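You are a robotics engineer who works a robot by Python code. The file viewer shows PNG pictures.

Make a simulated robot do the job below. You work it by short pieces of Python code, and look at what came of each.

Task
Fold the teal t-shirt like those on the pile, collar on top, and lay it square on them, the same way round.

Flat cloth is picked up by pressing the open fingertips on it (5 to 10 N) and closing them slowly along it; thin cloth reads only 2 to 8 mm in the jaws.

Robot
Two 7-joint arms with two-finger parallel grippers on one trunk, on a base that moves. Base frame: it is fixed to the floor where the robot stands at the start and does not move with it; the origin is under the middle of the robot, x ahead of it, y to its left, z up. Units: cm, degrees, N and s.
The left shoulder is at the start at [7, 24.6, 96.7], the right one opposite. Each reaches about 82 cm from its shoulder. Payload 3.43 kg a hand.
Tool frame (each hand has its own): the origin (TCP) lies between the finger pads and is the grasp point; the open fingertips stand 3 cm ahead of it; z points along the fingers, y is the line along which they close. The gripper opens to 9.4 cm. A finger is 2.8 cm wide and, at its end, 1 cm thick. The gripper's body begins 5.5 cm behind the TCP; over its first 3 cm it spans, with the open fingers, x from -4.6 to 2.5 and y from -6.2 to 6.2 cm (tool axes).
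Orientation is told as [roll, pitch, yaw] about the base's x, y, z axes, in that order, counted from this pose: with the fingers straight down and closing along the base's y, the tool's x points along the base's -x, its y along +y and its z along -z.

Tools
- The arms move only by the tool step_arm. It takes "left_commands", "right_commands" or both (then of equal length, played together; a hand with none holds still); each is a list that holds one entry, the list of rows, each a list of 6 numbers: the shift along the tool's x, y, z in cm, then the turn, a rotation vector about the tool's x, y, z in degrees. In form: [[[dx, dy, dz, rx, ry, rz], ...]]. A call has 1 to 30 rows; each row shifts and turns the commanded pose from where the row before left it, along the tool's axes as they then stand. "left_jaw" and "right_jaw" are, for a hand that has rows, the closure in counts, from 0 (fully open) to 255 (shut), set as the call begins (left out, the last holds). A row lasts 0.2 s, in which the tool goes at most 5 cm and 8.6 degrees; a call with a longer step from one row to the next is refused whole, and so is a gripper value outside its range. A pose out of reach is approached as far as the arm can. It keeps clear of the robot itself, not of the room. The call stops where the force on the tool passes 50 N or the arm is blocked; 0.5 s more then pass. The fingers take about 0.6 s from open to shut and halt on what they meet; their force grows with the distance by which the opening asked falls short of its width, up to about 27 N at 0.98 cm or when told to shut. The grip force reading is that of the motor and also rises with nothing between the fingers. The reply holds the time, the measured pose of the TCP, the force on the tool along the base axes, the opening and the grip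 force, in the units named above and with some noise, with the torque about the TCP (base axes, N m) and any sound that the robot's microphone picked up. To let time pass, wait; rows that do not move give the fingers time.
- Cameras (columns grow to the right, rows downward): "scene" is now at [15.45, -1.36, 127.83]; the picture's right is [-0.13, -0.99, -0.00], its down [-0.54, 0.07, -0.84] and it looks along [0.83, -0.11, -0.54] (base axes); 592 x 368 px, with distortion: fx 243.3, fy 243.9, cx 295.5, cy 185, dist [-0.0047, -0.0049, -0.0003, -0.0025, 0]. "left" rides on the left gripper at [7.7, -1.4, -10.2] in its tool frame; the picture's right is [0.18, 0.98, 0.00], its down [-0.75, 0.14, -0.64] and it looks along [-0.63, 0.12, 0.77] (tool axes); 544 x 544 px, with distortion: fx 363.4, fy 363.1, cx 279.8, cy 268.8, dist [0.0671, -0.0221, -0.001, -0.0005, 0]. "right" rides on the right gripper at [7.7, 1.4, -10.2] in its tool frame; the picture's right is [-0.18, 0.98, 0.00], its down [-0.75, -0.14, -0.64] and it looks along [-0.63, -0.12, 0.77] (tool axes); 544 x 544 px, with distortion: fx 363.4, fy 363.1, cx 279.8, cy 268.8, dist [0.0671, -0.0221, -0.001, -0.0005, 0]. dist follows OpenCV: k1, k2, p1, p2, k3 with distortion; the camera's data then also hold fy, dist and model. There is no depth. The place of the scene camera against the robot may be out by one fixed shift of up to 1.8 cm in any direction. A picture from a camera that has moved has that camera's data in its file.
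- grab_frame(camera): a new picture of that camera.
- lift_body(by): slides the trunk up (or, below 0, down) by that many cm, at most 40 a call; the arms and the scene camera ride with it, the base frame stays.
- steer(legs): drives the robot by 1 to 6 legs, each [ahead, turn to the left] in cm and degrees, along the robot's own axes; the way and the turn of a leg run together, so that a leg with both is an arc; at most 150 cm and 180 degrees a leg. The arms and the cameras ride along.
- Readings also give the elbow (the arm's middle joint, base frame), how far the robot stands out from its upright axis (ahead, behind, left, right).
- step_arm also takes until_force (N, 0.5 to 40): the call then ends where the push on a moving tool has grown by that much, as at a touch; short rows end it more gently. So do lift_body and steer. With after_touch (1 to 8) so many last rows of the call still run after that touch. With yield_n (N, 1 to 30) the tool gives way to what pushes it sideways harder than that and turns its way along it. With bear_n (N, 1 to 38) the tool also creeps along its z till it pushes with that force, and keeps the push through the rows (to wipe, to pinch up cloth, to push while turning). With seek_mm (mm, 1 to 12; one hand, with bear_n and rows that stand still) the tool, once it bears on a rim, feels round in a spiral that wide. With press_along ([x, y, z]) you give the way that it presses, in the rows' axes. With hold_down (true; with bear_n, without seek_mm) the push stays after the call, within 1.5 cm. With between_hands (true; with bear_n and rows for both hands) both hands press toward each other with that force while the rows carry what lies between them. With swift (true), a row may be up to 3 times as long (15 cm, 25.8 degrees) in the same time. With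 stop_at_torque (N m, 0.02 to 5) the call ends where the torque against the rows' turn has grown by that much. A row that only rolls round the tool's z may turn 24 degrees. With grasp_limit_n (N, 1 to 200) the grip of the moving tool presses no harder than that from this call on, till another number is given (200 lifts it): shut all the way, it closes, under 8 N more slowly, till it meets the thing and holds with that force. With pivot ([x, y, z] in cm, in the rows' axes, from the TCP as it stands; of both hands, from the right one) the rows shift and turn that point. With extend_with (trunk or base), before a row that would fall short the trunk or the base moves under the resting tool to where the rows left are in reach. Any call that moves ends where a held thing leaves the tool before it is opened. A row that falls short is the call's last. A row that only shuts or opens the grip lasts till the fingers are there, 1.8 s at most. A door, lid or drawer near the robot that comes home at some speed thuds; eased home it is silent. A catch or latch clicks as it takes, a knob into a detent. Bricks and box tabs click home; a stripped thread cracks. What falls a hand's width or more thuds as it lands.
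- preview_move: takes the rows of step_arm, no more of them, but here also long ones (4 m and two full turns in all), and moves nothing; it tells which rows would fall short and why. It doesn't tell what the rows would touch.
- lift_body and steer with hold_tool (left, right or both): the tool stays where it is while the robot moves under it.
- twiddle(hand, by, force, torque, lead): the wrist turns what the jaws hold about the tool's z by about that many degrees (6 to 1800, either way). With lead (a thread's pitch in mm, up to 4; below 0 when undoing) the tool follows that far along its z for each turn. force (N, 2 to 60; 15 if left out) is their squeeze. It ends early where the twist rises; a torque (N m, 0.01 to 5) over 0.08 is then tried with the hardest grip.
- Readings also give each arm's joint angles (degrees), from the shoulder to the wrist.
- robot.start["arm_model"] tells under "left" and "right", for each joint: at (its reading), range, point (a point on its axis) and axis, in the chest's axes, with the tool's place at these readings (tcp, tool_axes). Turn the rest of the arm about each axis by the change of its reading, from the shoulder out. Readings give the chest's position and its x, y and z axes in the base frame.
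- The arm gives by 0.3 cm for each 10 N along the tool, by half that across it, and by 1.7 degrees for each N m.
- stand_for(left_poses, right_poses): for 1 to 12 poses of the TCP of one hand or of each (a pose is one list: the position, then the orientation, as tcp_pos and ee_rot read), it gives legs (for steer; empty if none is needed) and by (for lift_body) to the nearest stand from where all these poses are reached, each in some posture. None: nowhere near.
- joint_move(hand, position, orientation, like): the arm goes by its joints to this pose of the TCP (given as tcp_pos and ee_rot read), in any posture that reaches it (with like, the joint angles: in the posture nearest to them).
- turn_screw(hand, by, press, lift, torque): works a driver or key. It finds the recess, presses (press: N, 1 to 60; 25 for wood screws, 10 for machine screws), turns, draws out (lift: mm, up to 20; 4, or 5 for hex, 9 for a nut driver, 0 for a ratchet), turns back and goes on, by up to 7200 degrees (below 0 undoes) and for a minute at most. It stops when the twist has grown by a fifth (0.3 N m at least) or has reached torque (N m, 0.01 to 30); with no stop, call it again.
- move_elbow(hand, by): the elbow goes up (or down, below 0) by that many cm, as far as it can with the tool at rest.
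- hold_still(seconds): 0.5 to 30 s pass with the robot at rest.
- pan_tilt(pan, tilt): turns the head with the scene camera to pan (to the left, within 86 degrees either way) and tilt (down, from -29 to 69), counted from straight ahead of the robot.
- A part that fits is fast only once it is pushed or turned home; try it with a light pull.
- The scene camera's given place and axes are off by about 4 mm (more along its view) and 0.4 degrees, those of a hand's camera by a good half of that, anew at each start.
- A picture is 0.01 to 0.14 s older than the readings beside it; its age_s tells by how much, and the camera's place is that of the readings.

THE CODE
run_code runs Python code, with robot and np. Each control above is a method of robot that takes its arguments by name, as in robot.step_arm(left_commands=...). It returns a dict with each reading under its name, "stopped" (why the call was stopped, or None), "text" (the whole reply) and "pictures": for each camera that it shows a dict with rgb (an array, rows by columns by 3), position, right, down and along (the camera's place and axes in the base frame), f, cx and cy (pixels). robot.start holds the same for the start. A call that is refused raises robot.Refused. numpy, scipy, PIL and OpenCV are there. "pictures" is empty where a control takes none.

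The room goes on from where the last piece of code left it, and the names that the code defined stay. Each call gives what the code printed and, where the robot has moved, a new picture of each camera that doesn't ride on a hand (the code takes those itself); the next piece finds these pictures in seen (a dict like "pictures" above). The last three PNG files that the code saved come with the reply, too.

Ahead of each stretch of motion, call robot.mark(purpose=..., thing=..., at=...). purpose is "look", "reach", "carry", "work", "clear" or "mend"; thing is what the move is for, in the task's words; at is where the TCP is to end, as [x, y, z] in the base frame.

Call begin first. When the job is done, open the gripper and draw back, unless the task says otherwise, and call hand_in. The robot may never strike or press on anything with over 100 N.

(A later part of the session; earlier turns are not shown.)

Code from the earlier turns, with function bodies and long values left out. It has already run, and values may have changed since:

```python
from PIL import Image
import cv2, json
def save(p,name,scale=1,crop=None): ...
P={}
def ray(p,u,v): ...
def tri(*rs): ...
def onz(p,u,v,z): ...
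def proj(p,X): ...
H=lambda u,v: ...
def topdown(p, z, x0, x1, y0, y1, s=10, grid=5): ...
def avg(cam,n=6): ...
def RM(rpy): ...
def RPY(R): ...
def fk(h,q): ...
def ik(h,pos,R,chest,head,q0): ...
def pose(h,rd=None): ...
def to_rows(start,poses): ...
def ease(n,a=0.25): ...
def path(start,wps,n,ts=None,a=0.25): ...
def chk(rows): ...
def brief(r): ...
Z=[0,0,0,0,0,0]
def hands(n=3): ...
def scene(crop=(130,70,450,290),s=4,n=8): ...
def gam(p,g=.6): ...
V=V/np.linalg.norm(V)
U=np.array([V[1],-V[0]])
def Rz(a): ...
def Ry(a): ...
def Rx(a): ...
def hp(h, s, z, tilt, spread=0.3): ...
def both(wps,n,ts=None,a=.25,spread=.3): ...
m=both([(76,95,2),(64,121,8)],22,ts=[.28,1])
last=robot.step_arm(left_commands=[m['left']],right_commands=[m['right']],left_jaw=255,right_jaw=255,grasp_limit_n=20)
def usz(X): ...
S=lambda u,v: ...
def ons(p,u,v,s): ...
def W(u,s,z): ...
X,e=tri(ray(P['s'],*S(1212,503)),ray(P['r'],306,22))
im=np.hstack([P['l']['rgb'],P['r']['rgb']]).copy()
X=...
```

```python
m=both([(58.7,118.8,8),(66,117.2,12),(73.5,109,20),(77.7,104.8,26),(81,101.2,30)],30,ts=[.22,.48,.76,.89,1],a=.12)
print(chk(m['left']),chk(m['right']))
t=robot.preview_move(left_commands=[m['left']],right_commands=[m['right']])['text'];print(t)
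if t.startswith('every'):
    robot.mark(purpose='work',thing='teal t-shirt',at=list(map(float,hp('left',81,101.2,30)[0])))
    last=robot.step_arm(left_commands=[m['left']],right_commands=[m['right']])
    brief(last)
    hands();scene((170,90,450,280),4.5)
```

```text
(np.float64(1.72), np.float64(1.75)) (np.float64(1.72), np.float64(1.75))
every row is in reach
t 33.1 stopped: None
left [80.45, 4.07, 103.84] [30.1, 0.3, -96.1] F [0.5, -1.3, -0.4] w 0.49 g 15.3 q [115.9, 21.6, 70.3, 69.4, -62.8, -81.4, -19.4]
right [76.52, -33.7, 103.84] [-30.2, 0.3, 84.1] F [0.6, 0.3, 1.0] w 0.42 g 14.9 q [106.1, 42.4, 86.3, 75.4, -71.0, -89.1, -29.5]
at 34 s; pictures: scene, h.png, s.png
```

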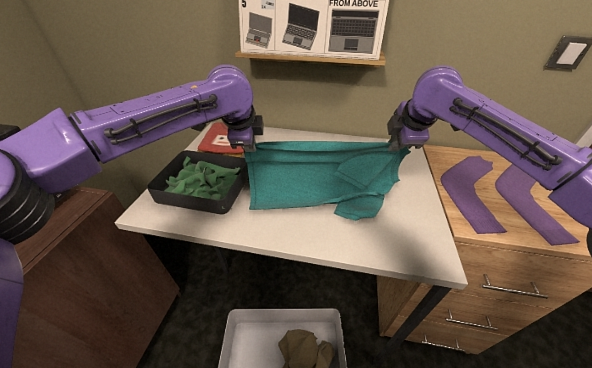

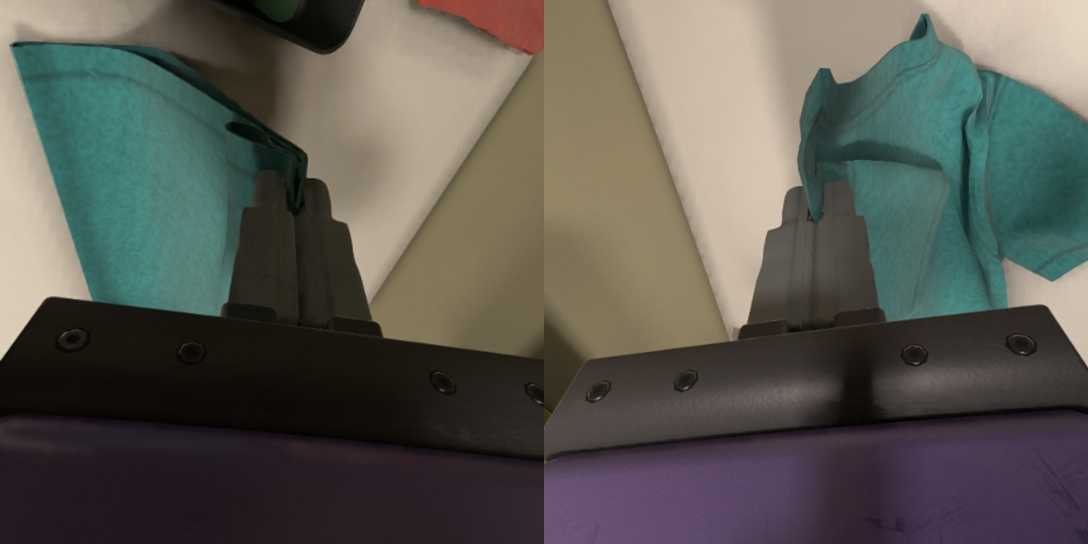

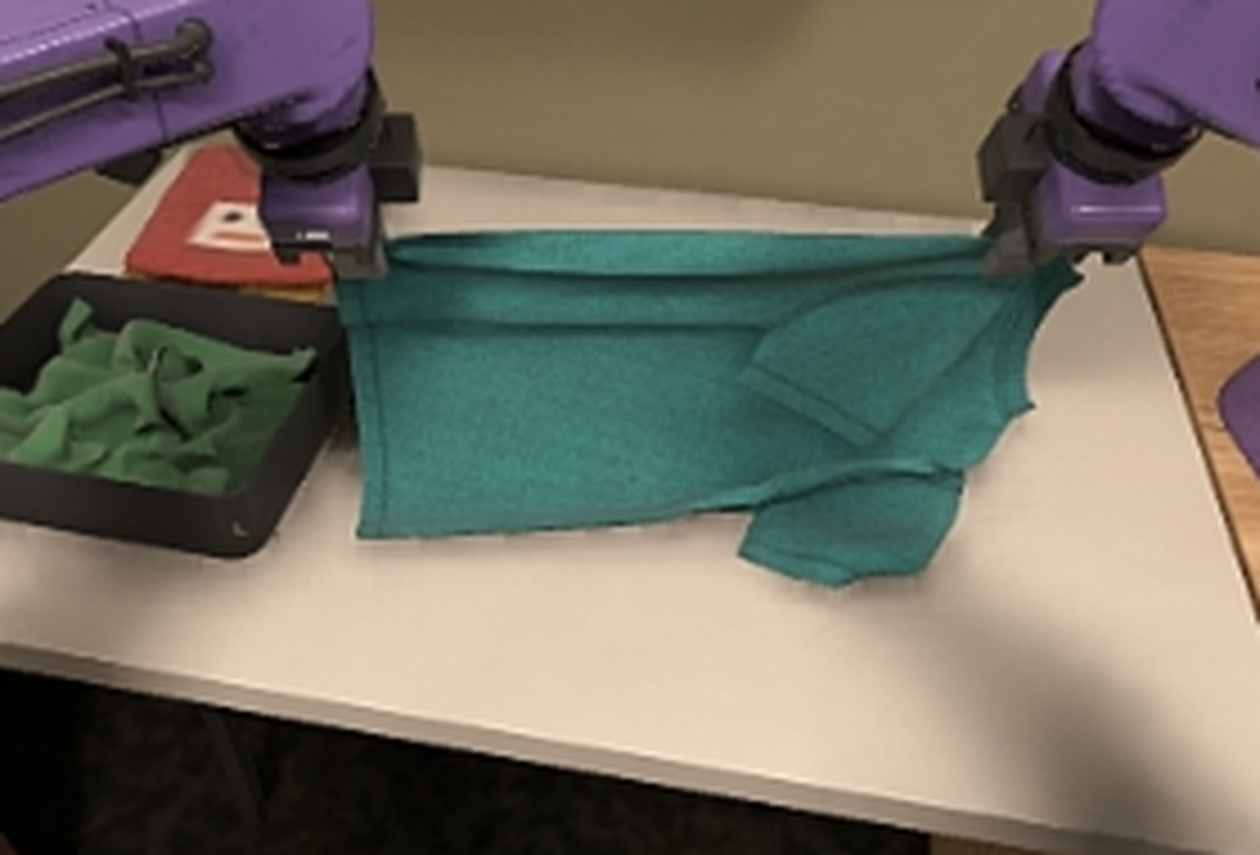

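```python
def topus(p,z,s0,s1,u0,u1,k=20,grid=5):
    ss=np.arange(s1,s0,-1/k);us=np.arange(u0,u1,1/k)
    Sg,Ug=np.meshgrid(ss,us,indexing='ij')
    XY=Ug[...,None]*U+Sg[...,None]*V
    X=np.c_[XY.reshape(-1,2),np.full(Sg.size,z)]
    uv=proj(p,X).reshape(Sg.shape+(2,)).astype(np.float32)
    d=(X-p['position'])@np.array([p['right'],p['down'],p['along']]).T
    bad=((d[:,2]<1)|(np.hypot(d[:,0],d[:,1])>1.6*d[:,2])).reshape(Sg.shape);uv[bad]=-10
    im=np.ascontiguousarray(cv2.remap(p['rgb'],uv[...,0],uv[...,1],cv2.INTER_CUBIC));ov=im.copy()
    for x in np.arange(np.ceil(s0/grid)*grid,s1,grid):
        r=int(round((s1-x)*k));cv2.line(ov,(0,r),(im.shape[1],r),(255,255,255),1)
        for i_ in (im,ov):cv2.putText(i_,'%d'%x,(2,r-2),0,.45,(255,255,0),1)
    for y in np.arange(np.ceil(u0/grid)*grid,u1,grid):
        c=int(round((y-u0)*k));cv2.line(ov,(c,0),(c,im.shape[0]),(255,255,255),1)
        for i_ in (im,ov):cv2.putText(i_,'%d'%y,(c+2,12),0,.45,(255,255,0),1)
    return cv2.addWeighted(im,.75,ov,.25,0)
hands(8)
Image.fromarray(topus(P['s'],85.5,58,92,-20,38)).save('t.png')
Image.fromarray(np.hstack([topus(P['l'],85.5,58,92,-20,8),topus(gam(P['r'],.8),85.5,58,92,5,35)])).save('t2.png')
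save(gam(P['r'],.8),'b.png',3.3,(230,0,544,320))
```

```text
at 34 s; pictures: t.png, t2.png, b.png
```

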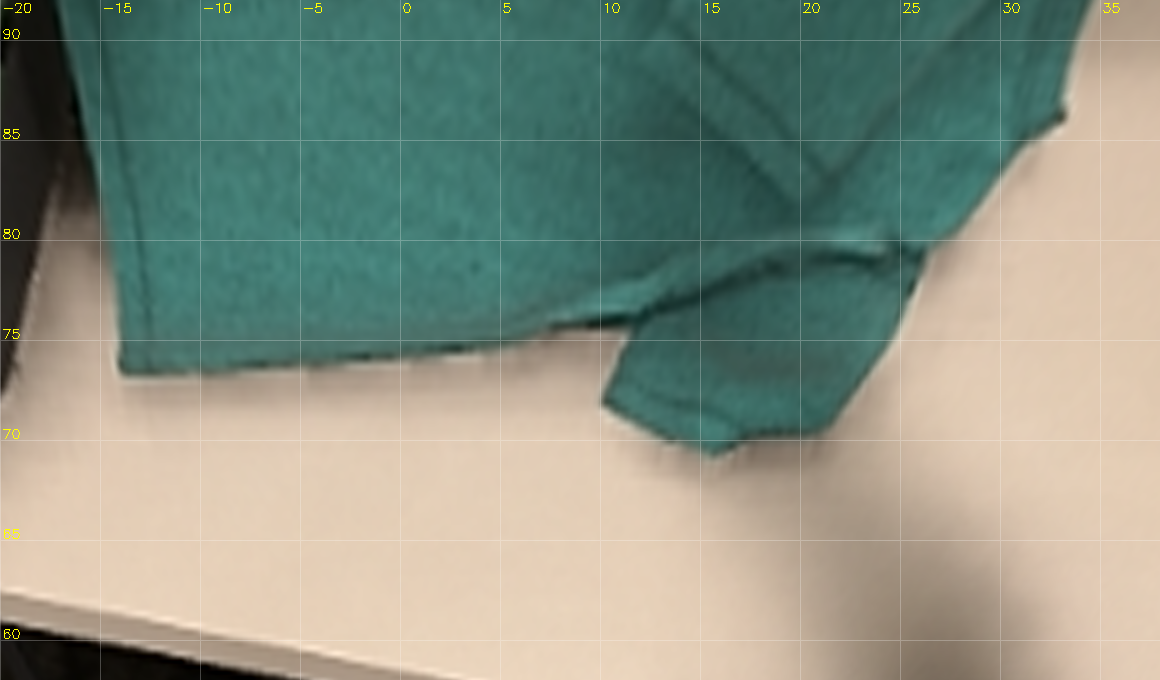

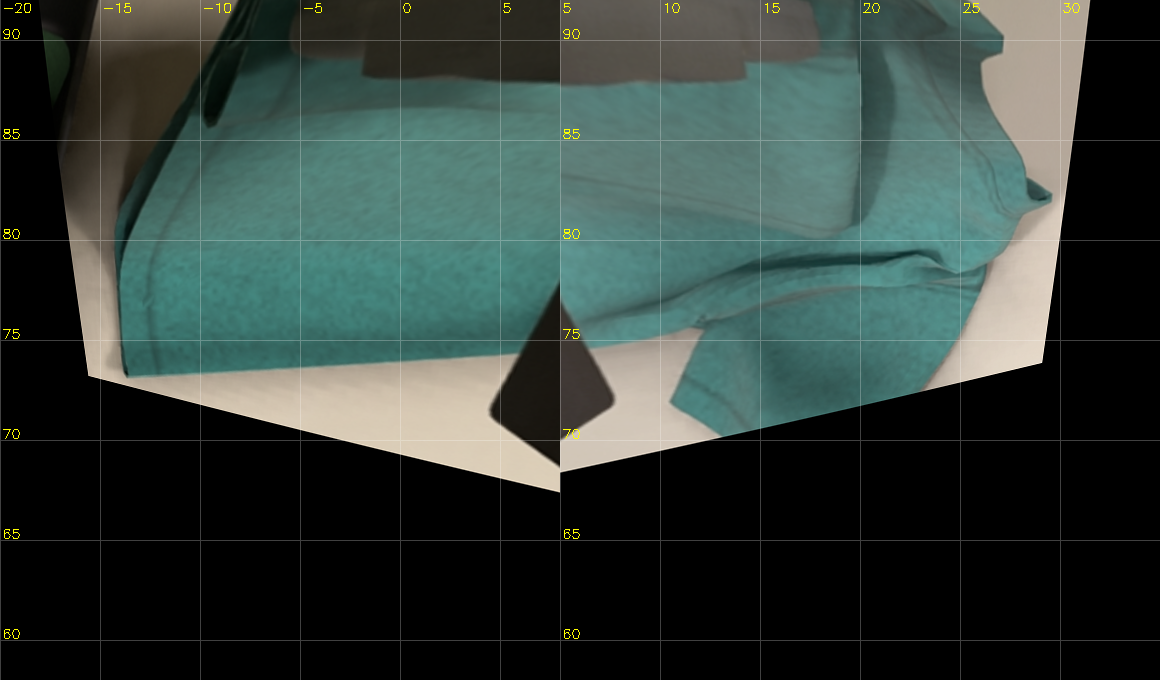

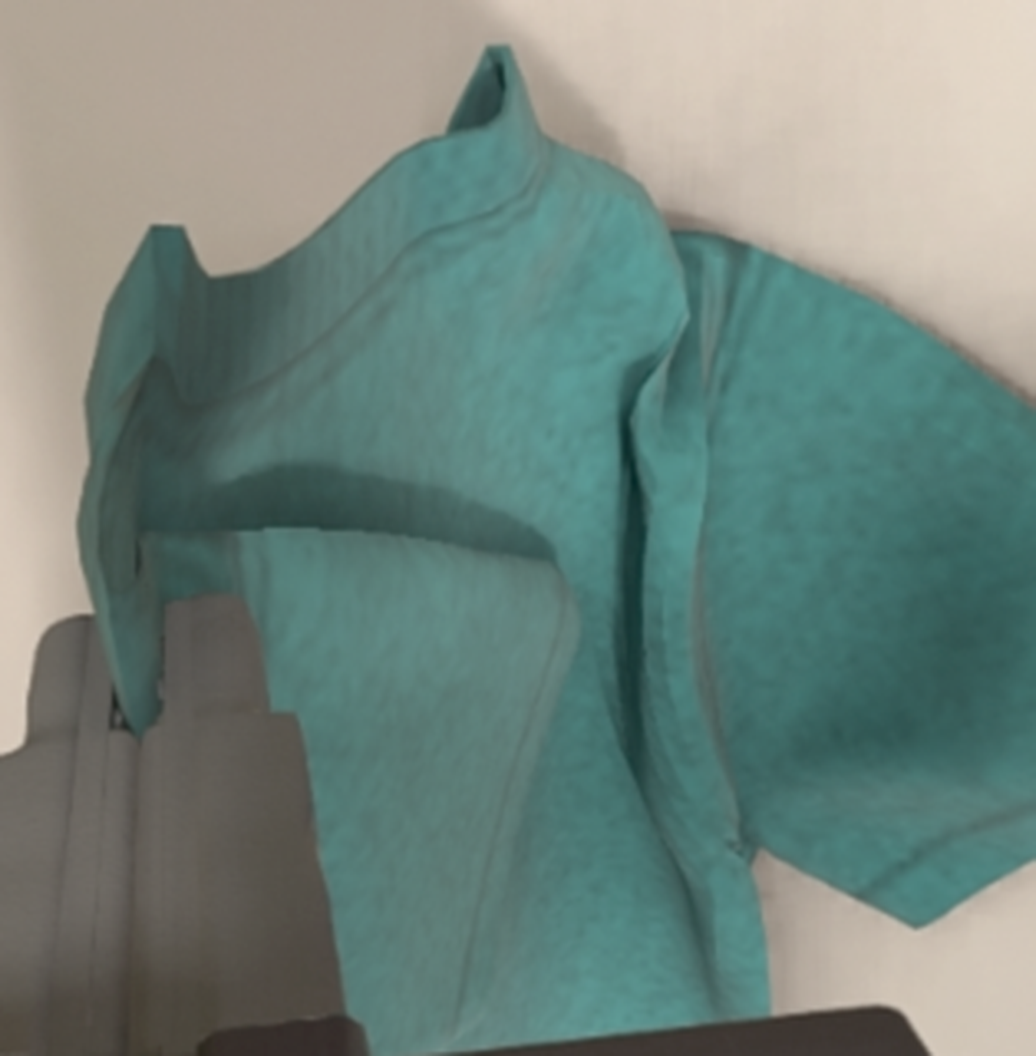

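```python
m=both([(82.6,104.2,32),(85,101.2,35)],10,ts=[.5,1],a=.25)
t=robot.preview_move(left_commands=[m['left']],right_commands=[m['right']])['text'];print(t)
if t.startswith('every'):
    robot.mark(purpose='work',thing='teal t-shirt',at=list(map(float,hp('left',85,101.2,35)[0])))
    last=robot.step_arm(left_commands=[m['left']],right_commands=[m['right']])
    brief(last)
    hands();scene((170,90,450,280),4.5)
    Image.fromarray(topus(P['s'],85.5,58,92,-20,38)).save('t.png')
```

```text
every row is in reach
t 36.1 stopped: None
left [84.09, 3.71, 103.64] [34.9, 0.0, -95.8] F [-0.2, -0.9, -0.8] w 0.48 g 15.6 q [112.9, 18.0, 70.5, 61.5, -68.1, -75.7, -23.5]
right [80.31, -33.97, 103.66] [-34.9, -0.2, 84.3] F [1.2, 0.5, 0.7] w 0.42 g 15.1 q [103.6, 38.0, 87.5, 67.4, -76.4, -81.9, -35.0]
at 36 s; pictures: scene, h.png, s.png, t.png
```

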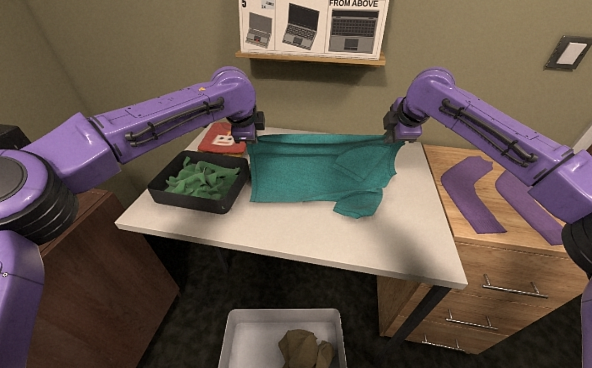

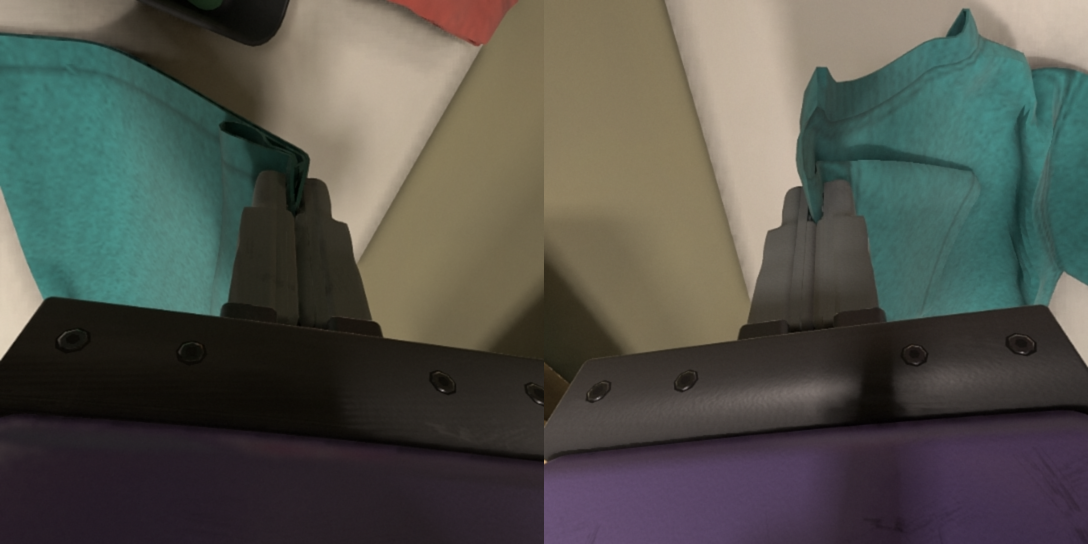

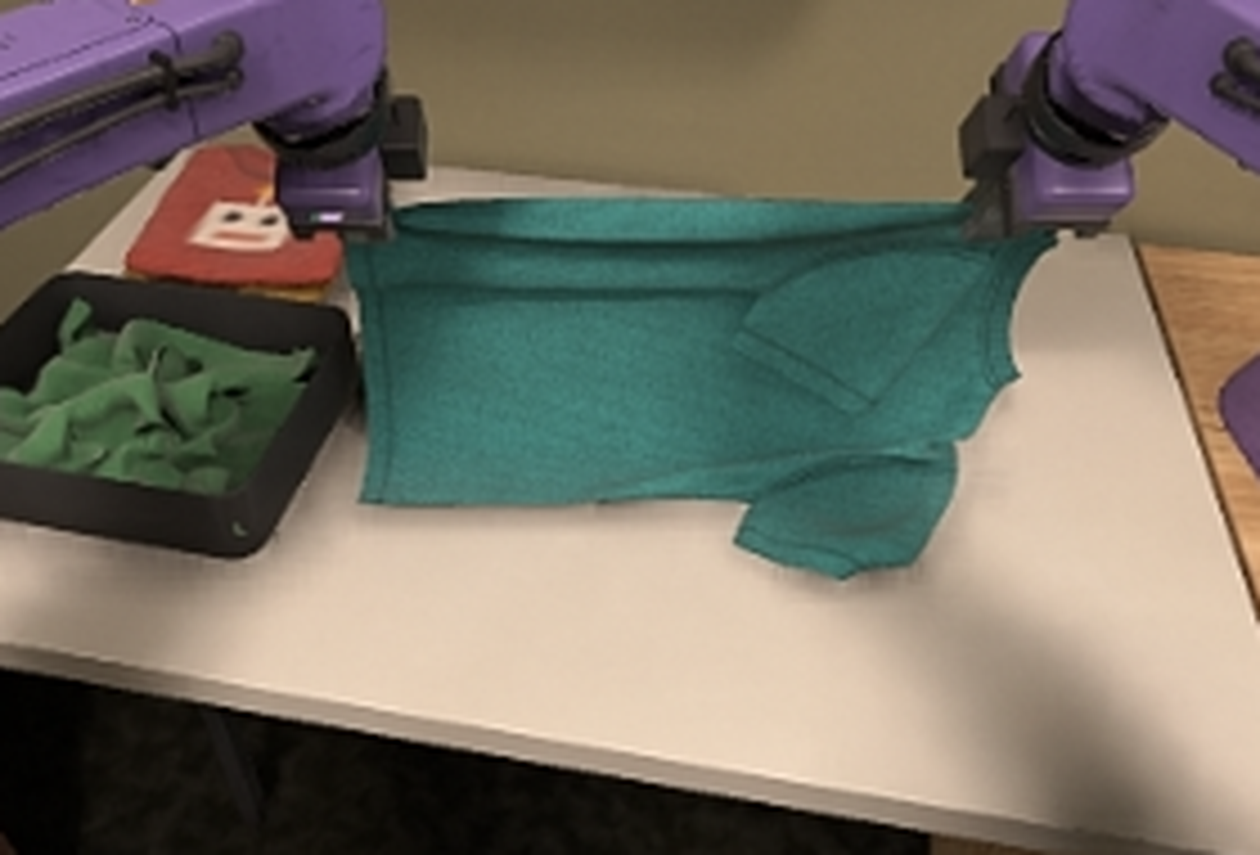

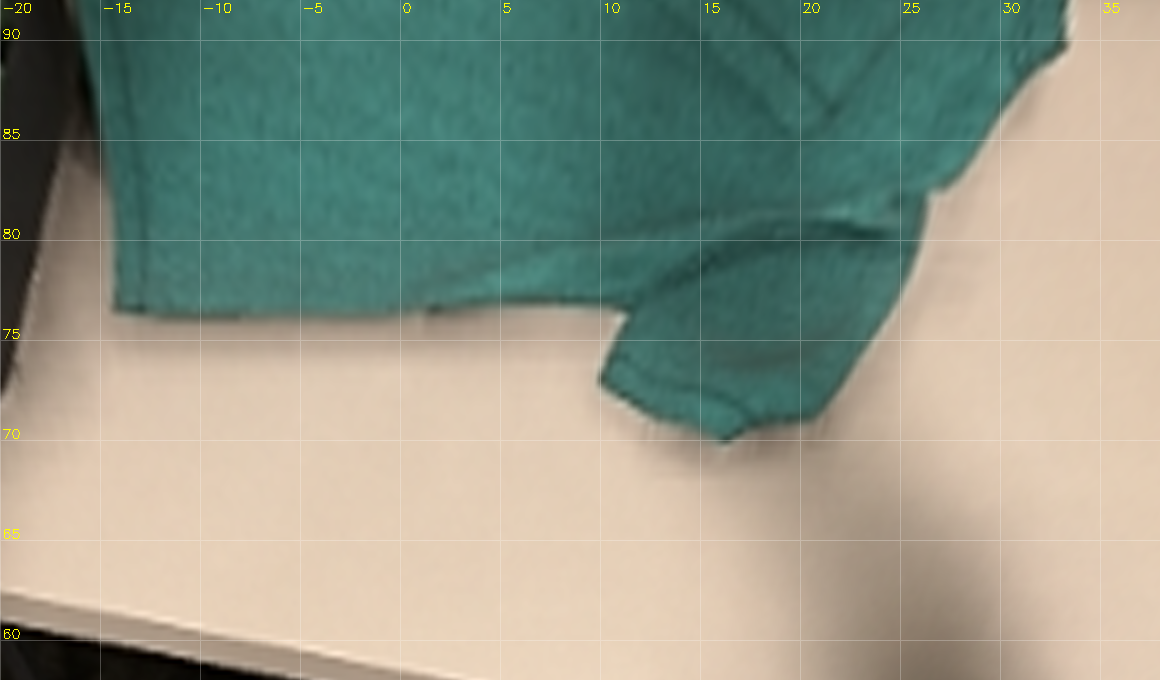

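```python
m=both([(81,99.3,38),(76.5,95,43),(72.2,89.8,48),(69.0,87.1,50)],22,a=.2)
t=robot.preview_move(left_commands=[m['left']],right_commands=[m['right']])['text'];print(t)
if t.startswith('every'):
    robot.mark(purpose='work',thing='teal t-shirt',at=list(map(float,hp('left',69,87.1,50)[0])))
    last=robot.step_arm(left_commands=[m['left']],right_commands=[m['right']])
    brief(last)
    hands();scene((190,130,450,290),5)
    Image.fromarray(topus(P['s'],86.2,58,92,-20,38)).save('t.png')
```

```text
every row is in reach
t 41.0 stopped: None
left [67.63, 5.33, 89.03] [49.9, -0.1, -96.0] F [0.9, -1.2, -1.0] w 0.48 g 15.8 q [113.8, 36.4, 54.4, 119.5, -119.0, -73.1, 33.6]
right [63.77, -32.33, 89.01] [-49.8, -0.1, 84.2] F [0.7, 0.3, 2.0] w 0.42 g 15.4 q [90.6, 71.5, 77.8, 124.7, -126.2, -66.1, 0.8]
at 41 s; pictures: scene, h.png, s.png, t.png
```

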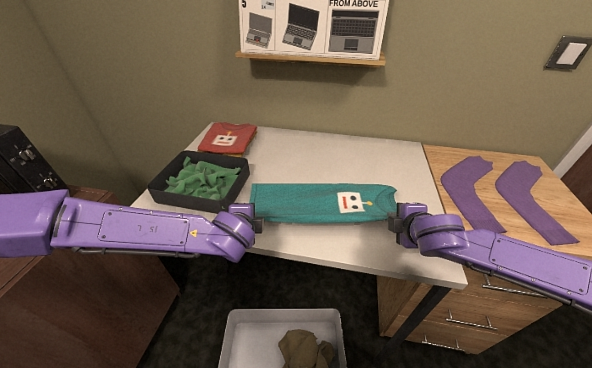

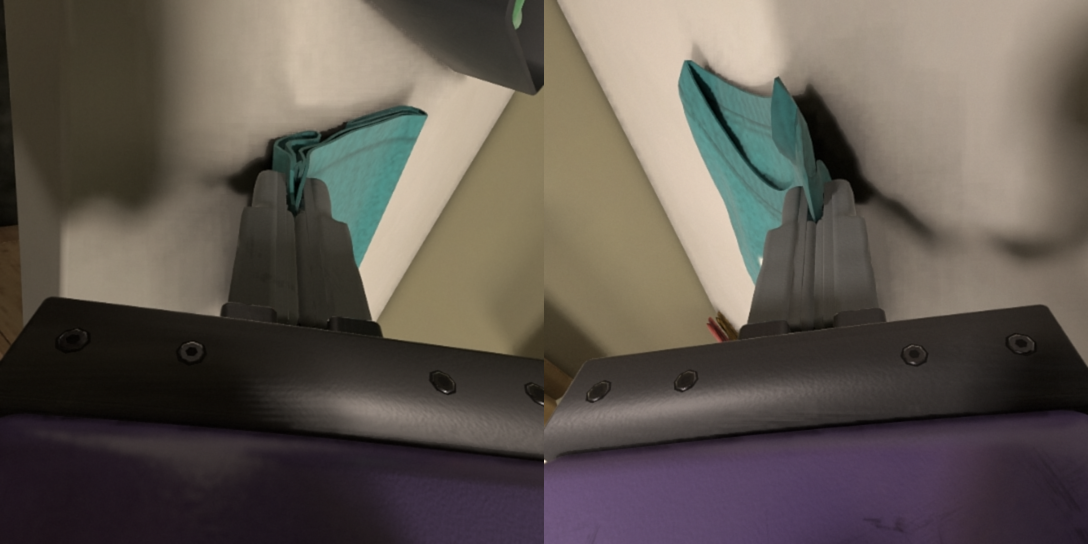

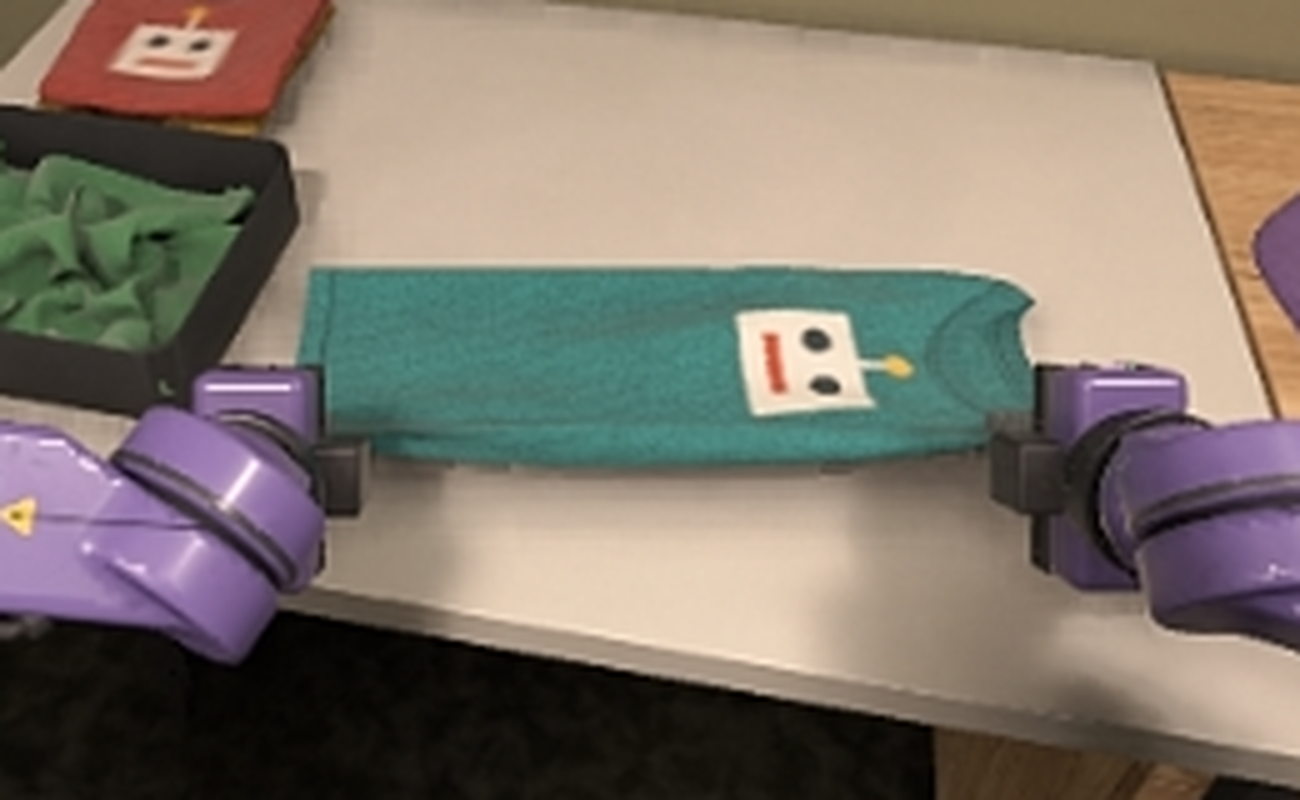

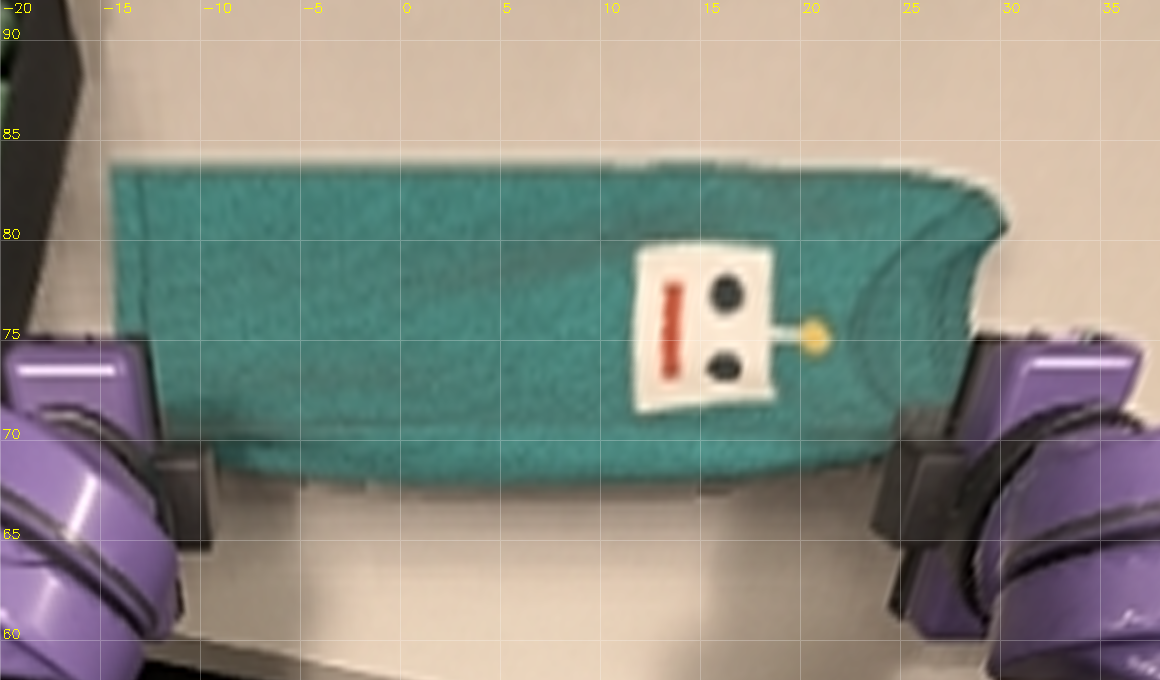

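```python
hands(10)
save(gam(P['l'],.7),'a.png',5,(220,80,450,260))
save(gam(P['r'],.7),'b.png',4.5,(110,40,350,280))
```

```text
at 41 s; pictures: h.png, a.png, b.png
```

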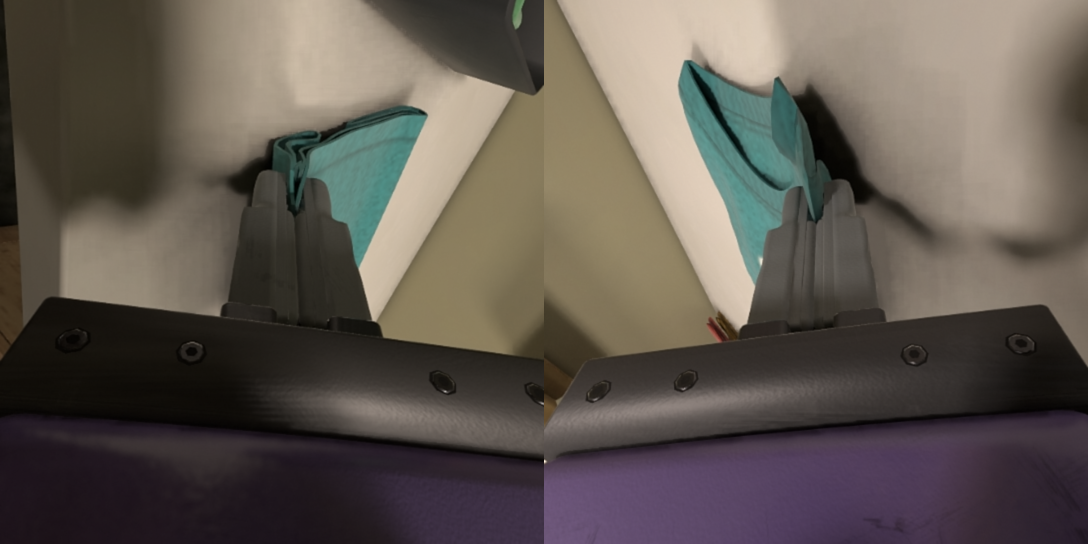

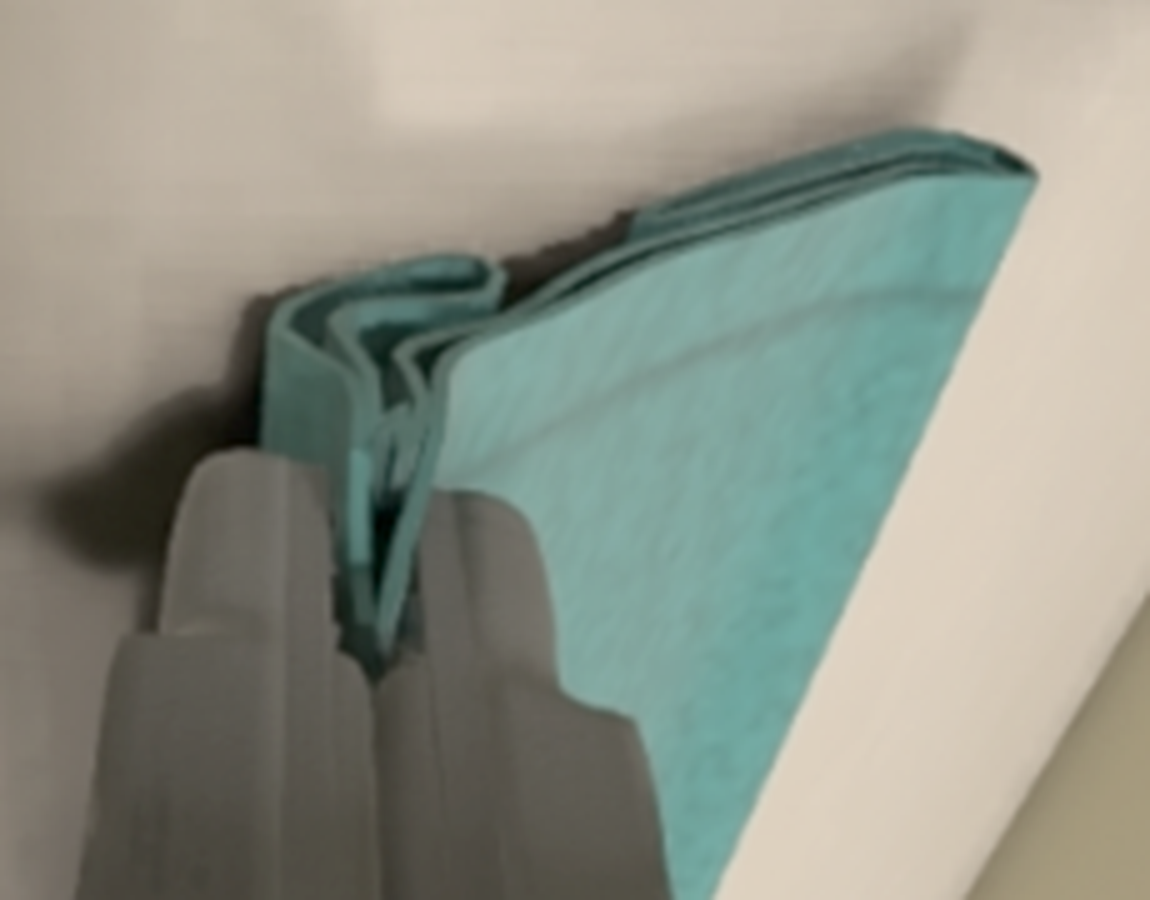

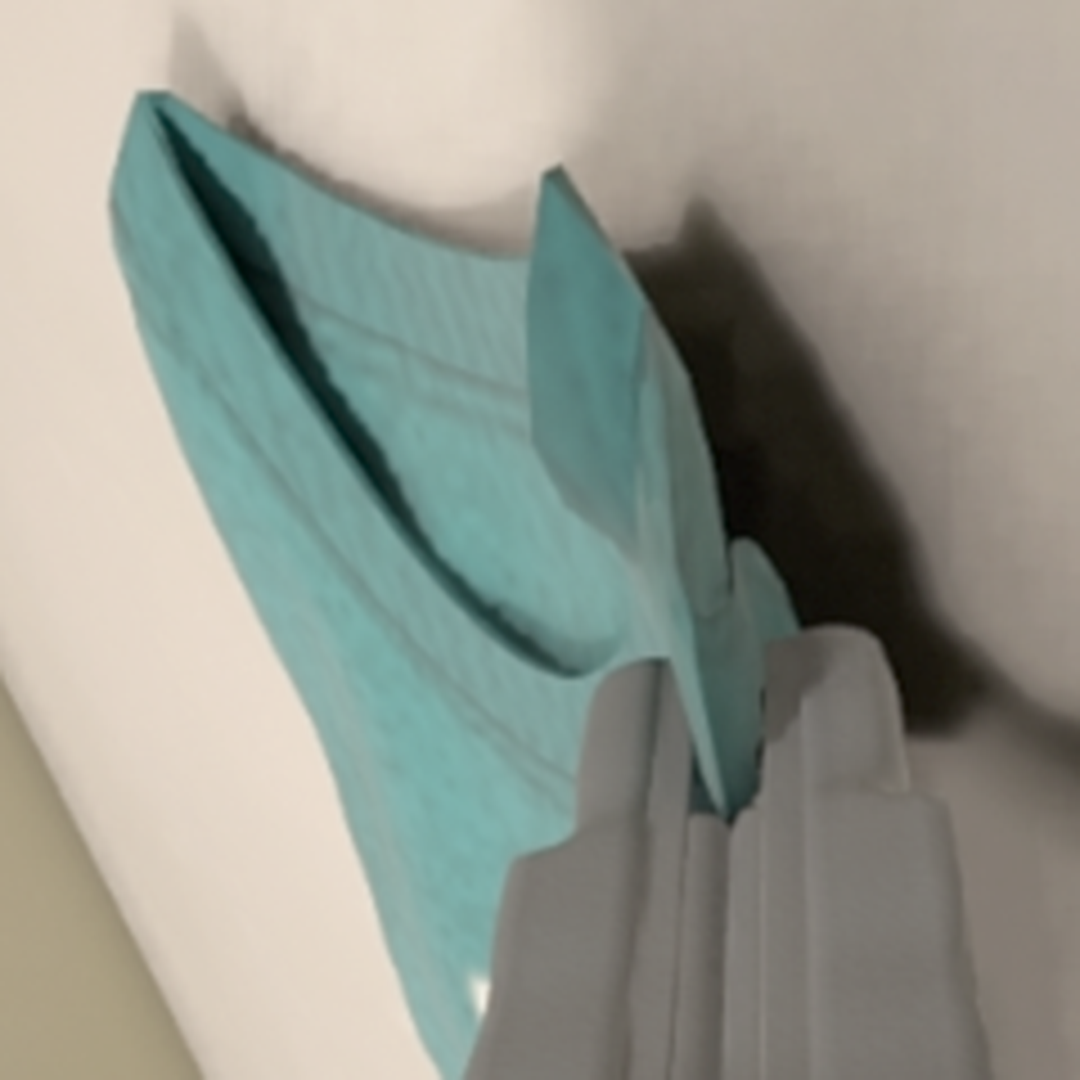

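```python
m=both([(64.8,88.6,50),(60,94,45),(57,102,35)],13,ts=[.35,.65,1],a=.2)
rl=[Z]*3+m['left'];rr=[Z]*3+m['right']
t=robot.preview_move(left_commands=[rl],right_commands=[rr])['text'];print(t)
if t.startswith('every'):
    robot.mark(purpose='clear',thing='teal t-shirt',at=list(map(float,hp('left',57,102,35)[0])))
    last=robot.step_arm(left_commands=[rl],right_commands=[rr],left_jaw=192,right_jaw=192)
    brief(last)
    hands();scene((190,130,450,290),5)
    Image.fromarray(topus(P['s'],86.2,58,92,-20,38)).save('t.png')
```

```text
every row is in reach
t 45.0 stopped: None
left [56.1, 6.52, 104.39] [35.2, -0.1, -95.8] F [0.7, -0.3, -0.9] w 2.28 g 0.3 q [138.2, 45.6, 68.2, 131.5, -65.2, -88.9, 20.5]
right [52.25, -31.05, 104.42] [-35.5, 0.2, 84.0] F [-0.2, 0.5, 0.3] w 2.32 g 0.2 q [114.6, 80.2, 90.8, 137.5, -66.9, -102.4, -0.3]
at 45 s; pictures: scene, h.png, s.png, t.png
```

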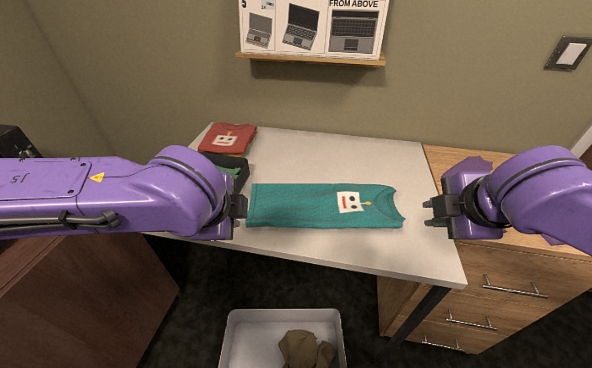

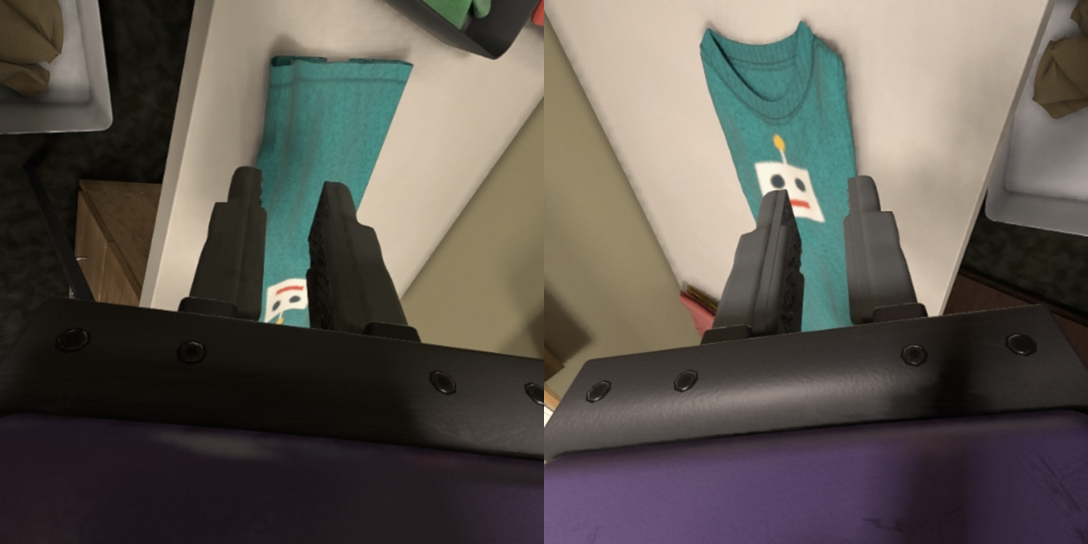

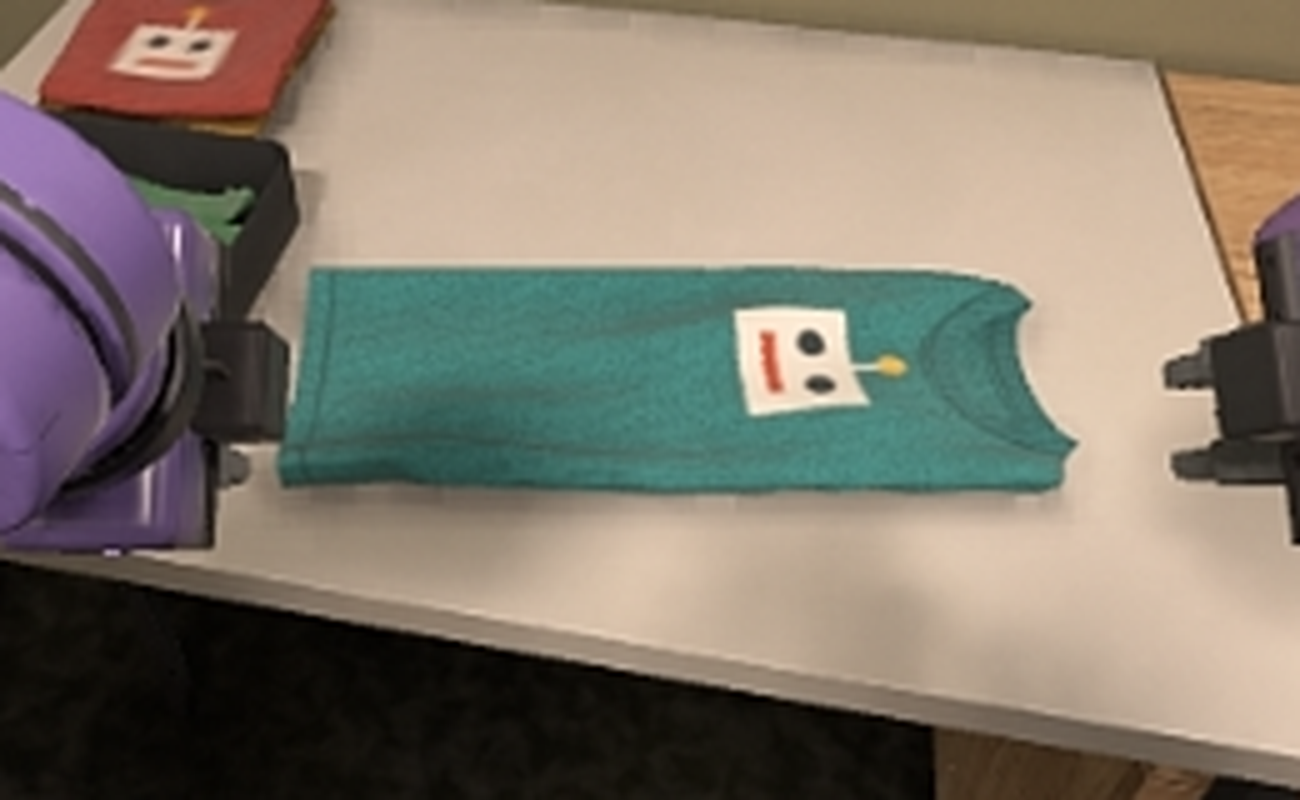

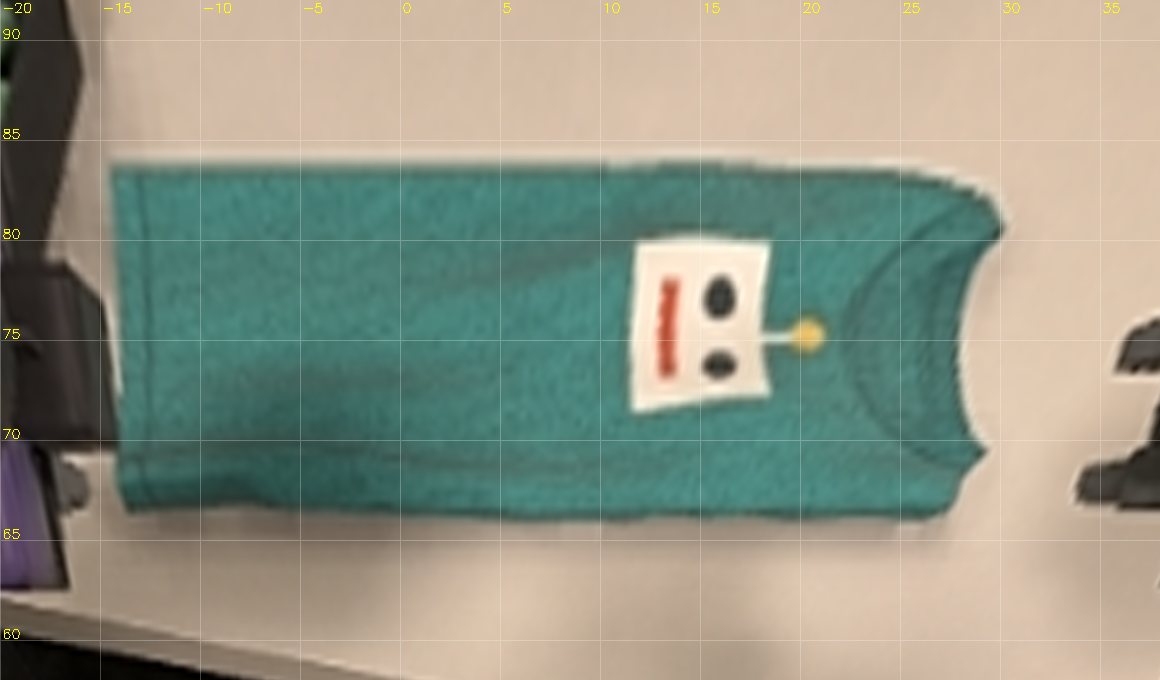

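```python
hands(12)
save(gam(P['l'],.7),'a.png',6,(250,30,430,150))
save(gam(P['r'],.7),'b.png',4.5,(130,0,350,240))
Image.fromarray(np.hstack([topus(P['l'],86.2,60,90,-18,10),topus(P['r'],86.2,60,90,5,34)])).save('t2.png')
S5=lambda u,v:(190+(u+.5)/5-.5,130+(v+.5)/5-.5)
for n,a,c,b in [('hem far',(312,269),'l',(411,64)),('hem near',(282,484),'l',(272,60)),('neck far',(1033,303),'r',(162,28)),('neck near',(1078,443),'r',(258,20)),('ball',(891,366),'r',(235,143)),('eye far',(810,342),'r',(234,181)),('eye near',(820,384),'r',(256,184))]:
    X,e=tri(ray(P['s'],*S5(*a)),ray(P[c],*b));print(n,usz(X),np.round(e,2))
```

```text
hem far [-14.31  83.29  86.44] [0.03 0.03]
hem near [-13.82  67.03  85.72] [0.04 0.04]
neck far [30.28 80.47 86.06] [0.14 0.14]
neck near [29.83 69.98 85.27] [0.15 0.15]
ball [20.29 74.99 86.24] [0.12 0.12]
eye far [15.87 76.78 86.3 ] [0.19 0.19]
eye near [15.93 73.58 86.2 ] [0.14 0.14]
at 45 s; pictures: a.png, b.png, t2.png
```

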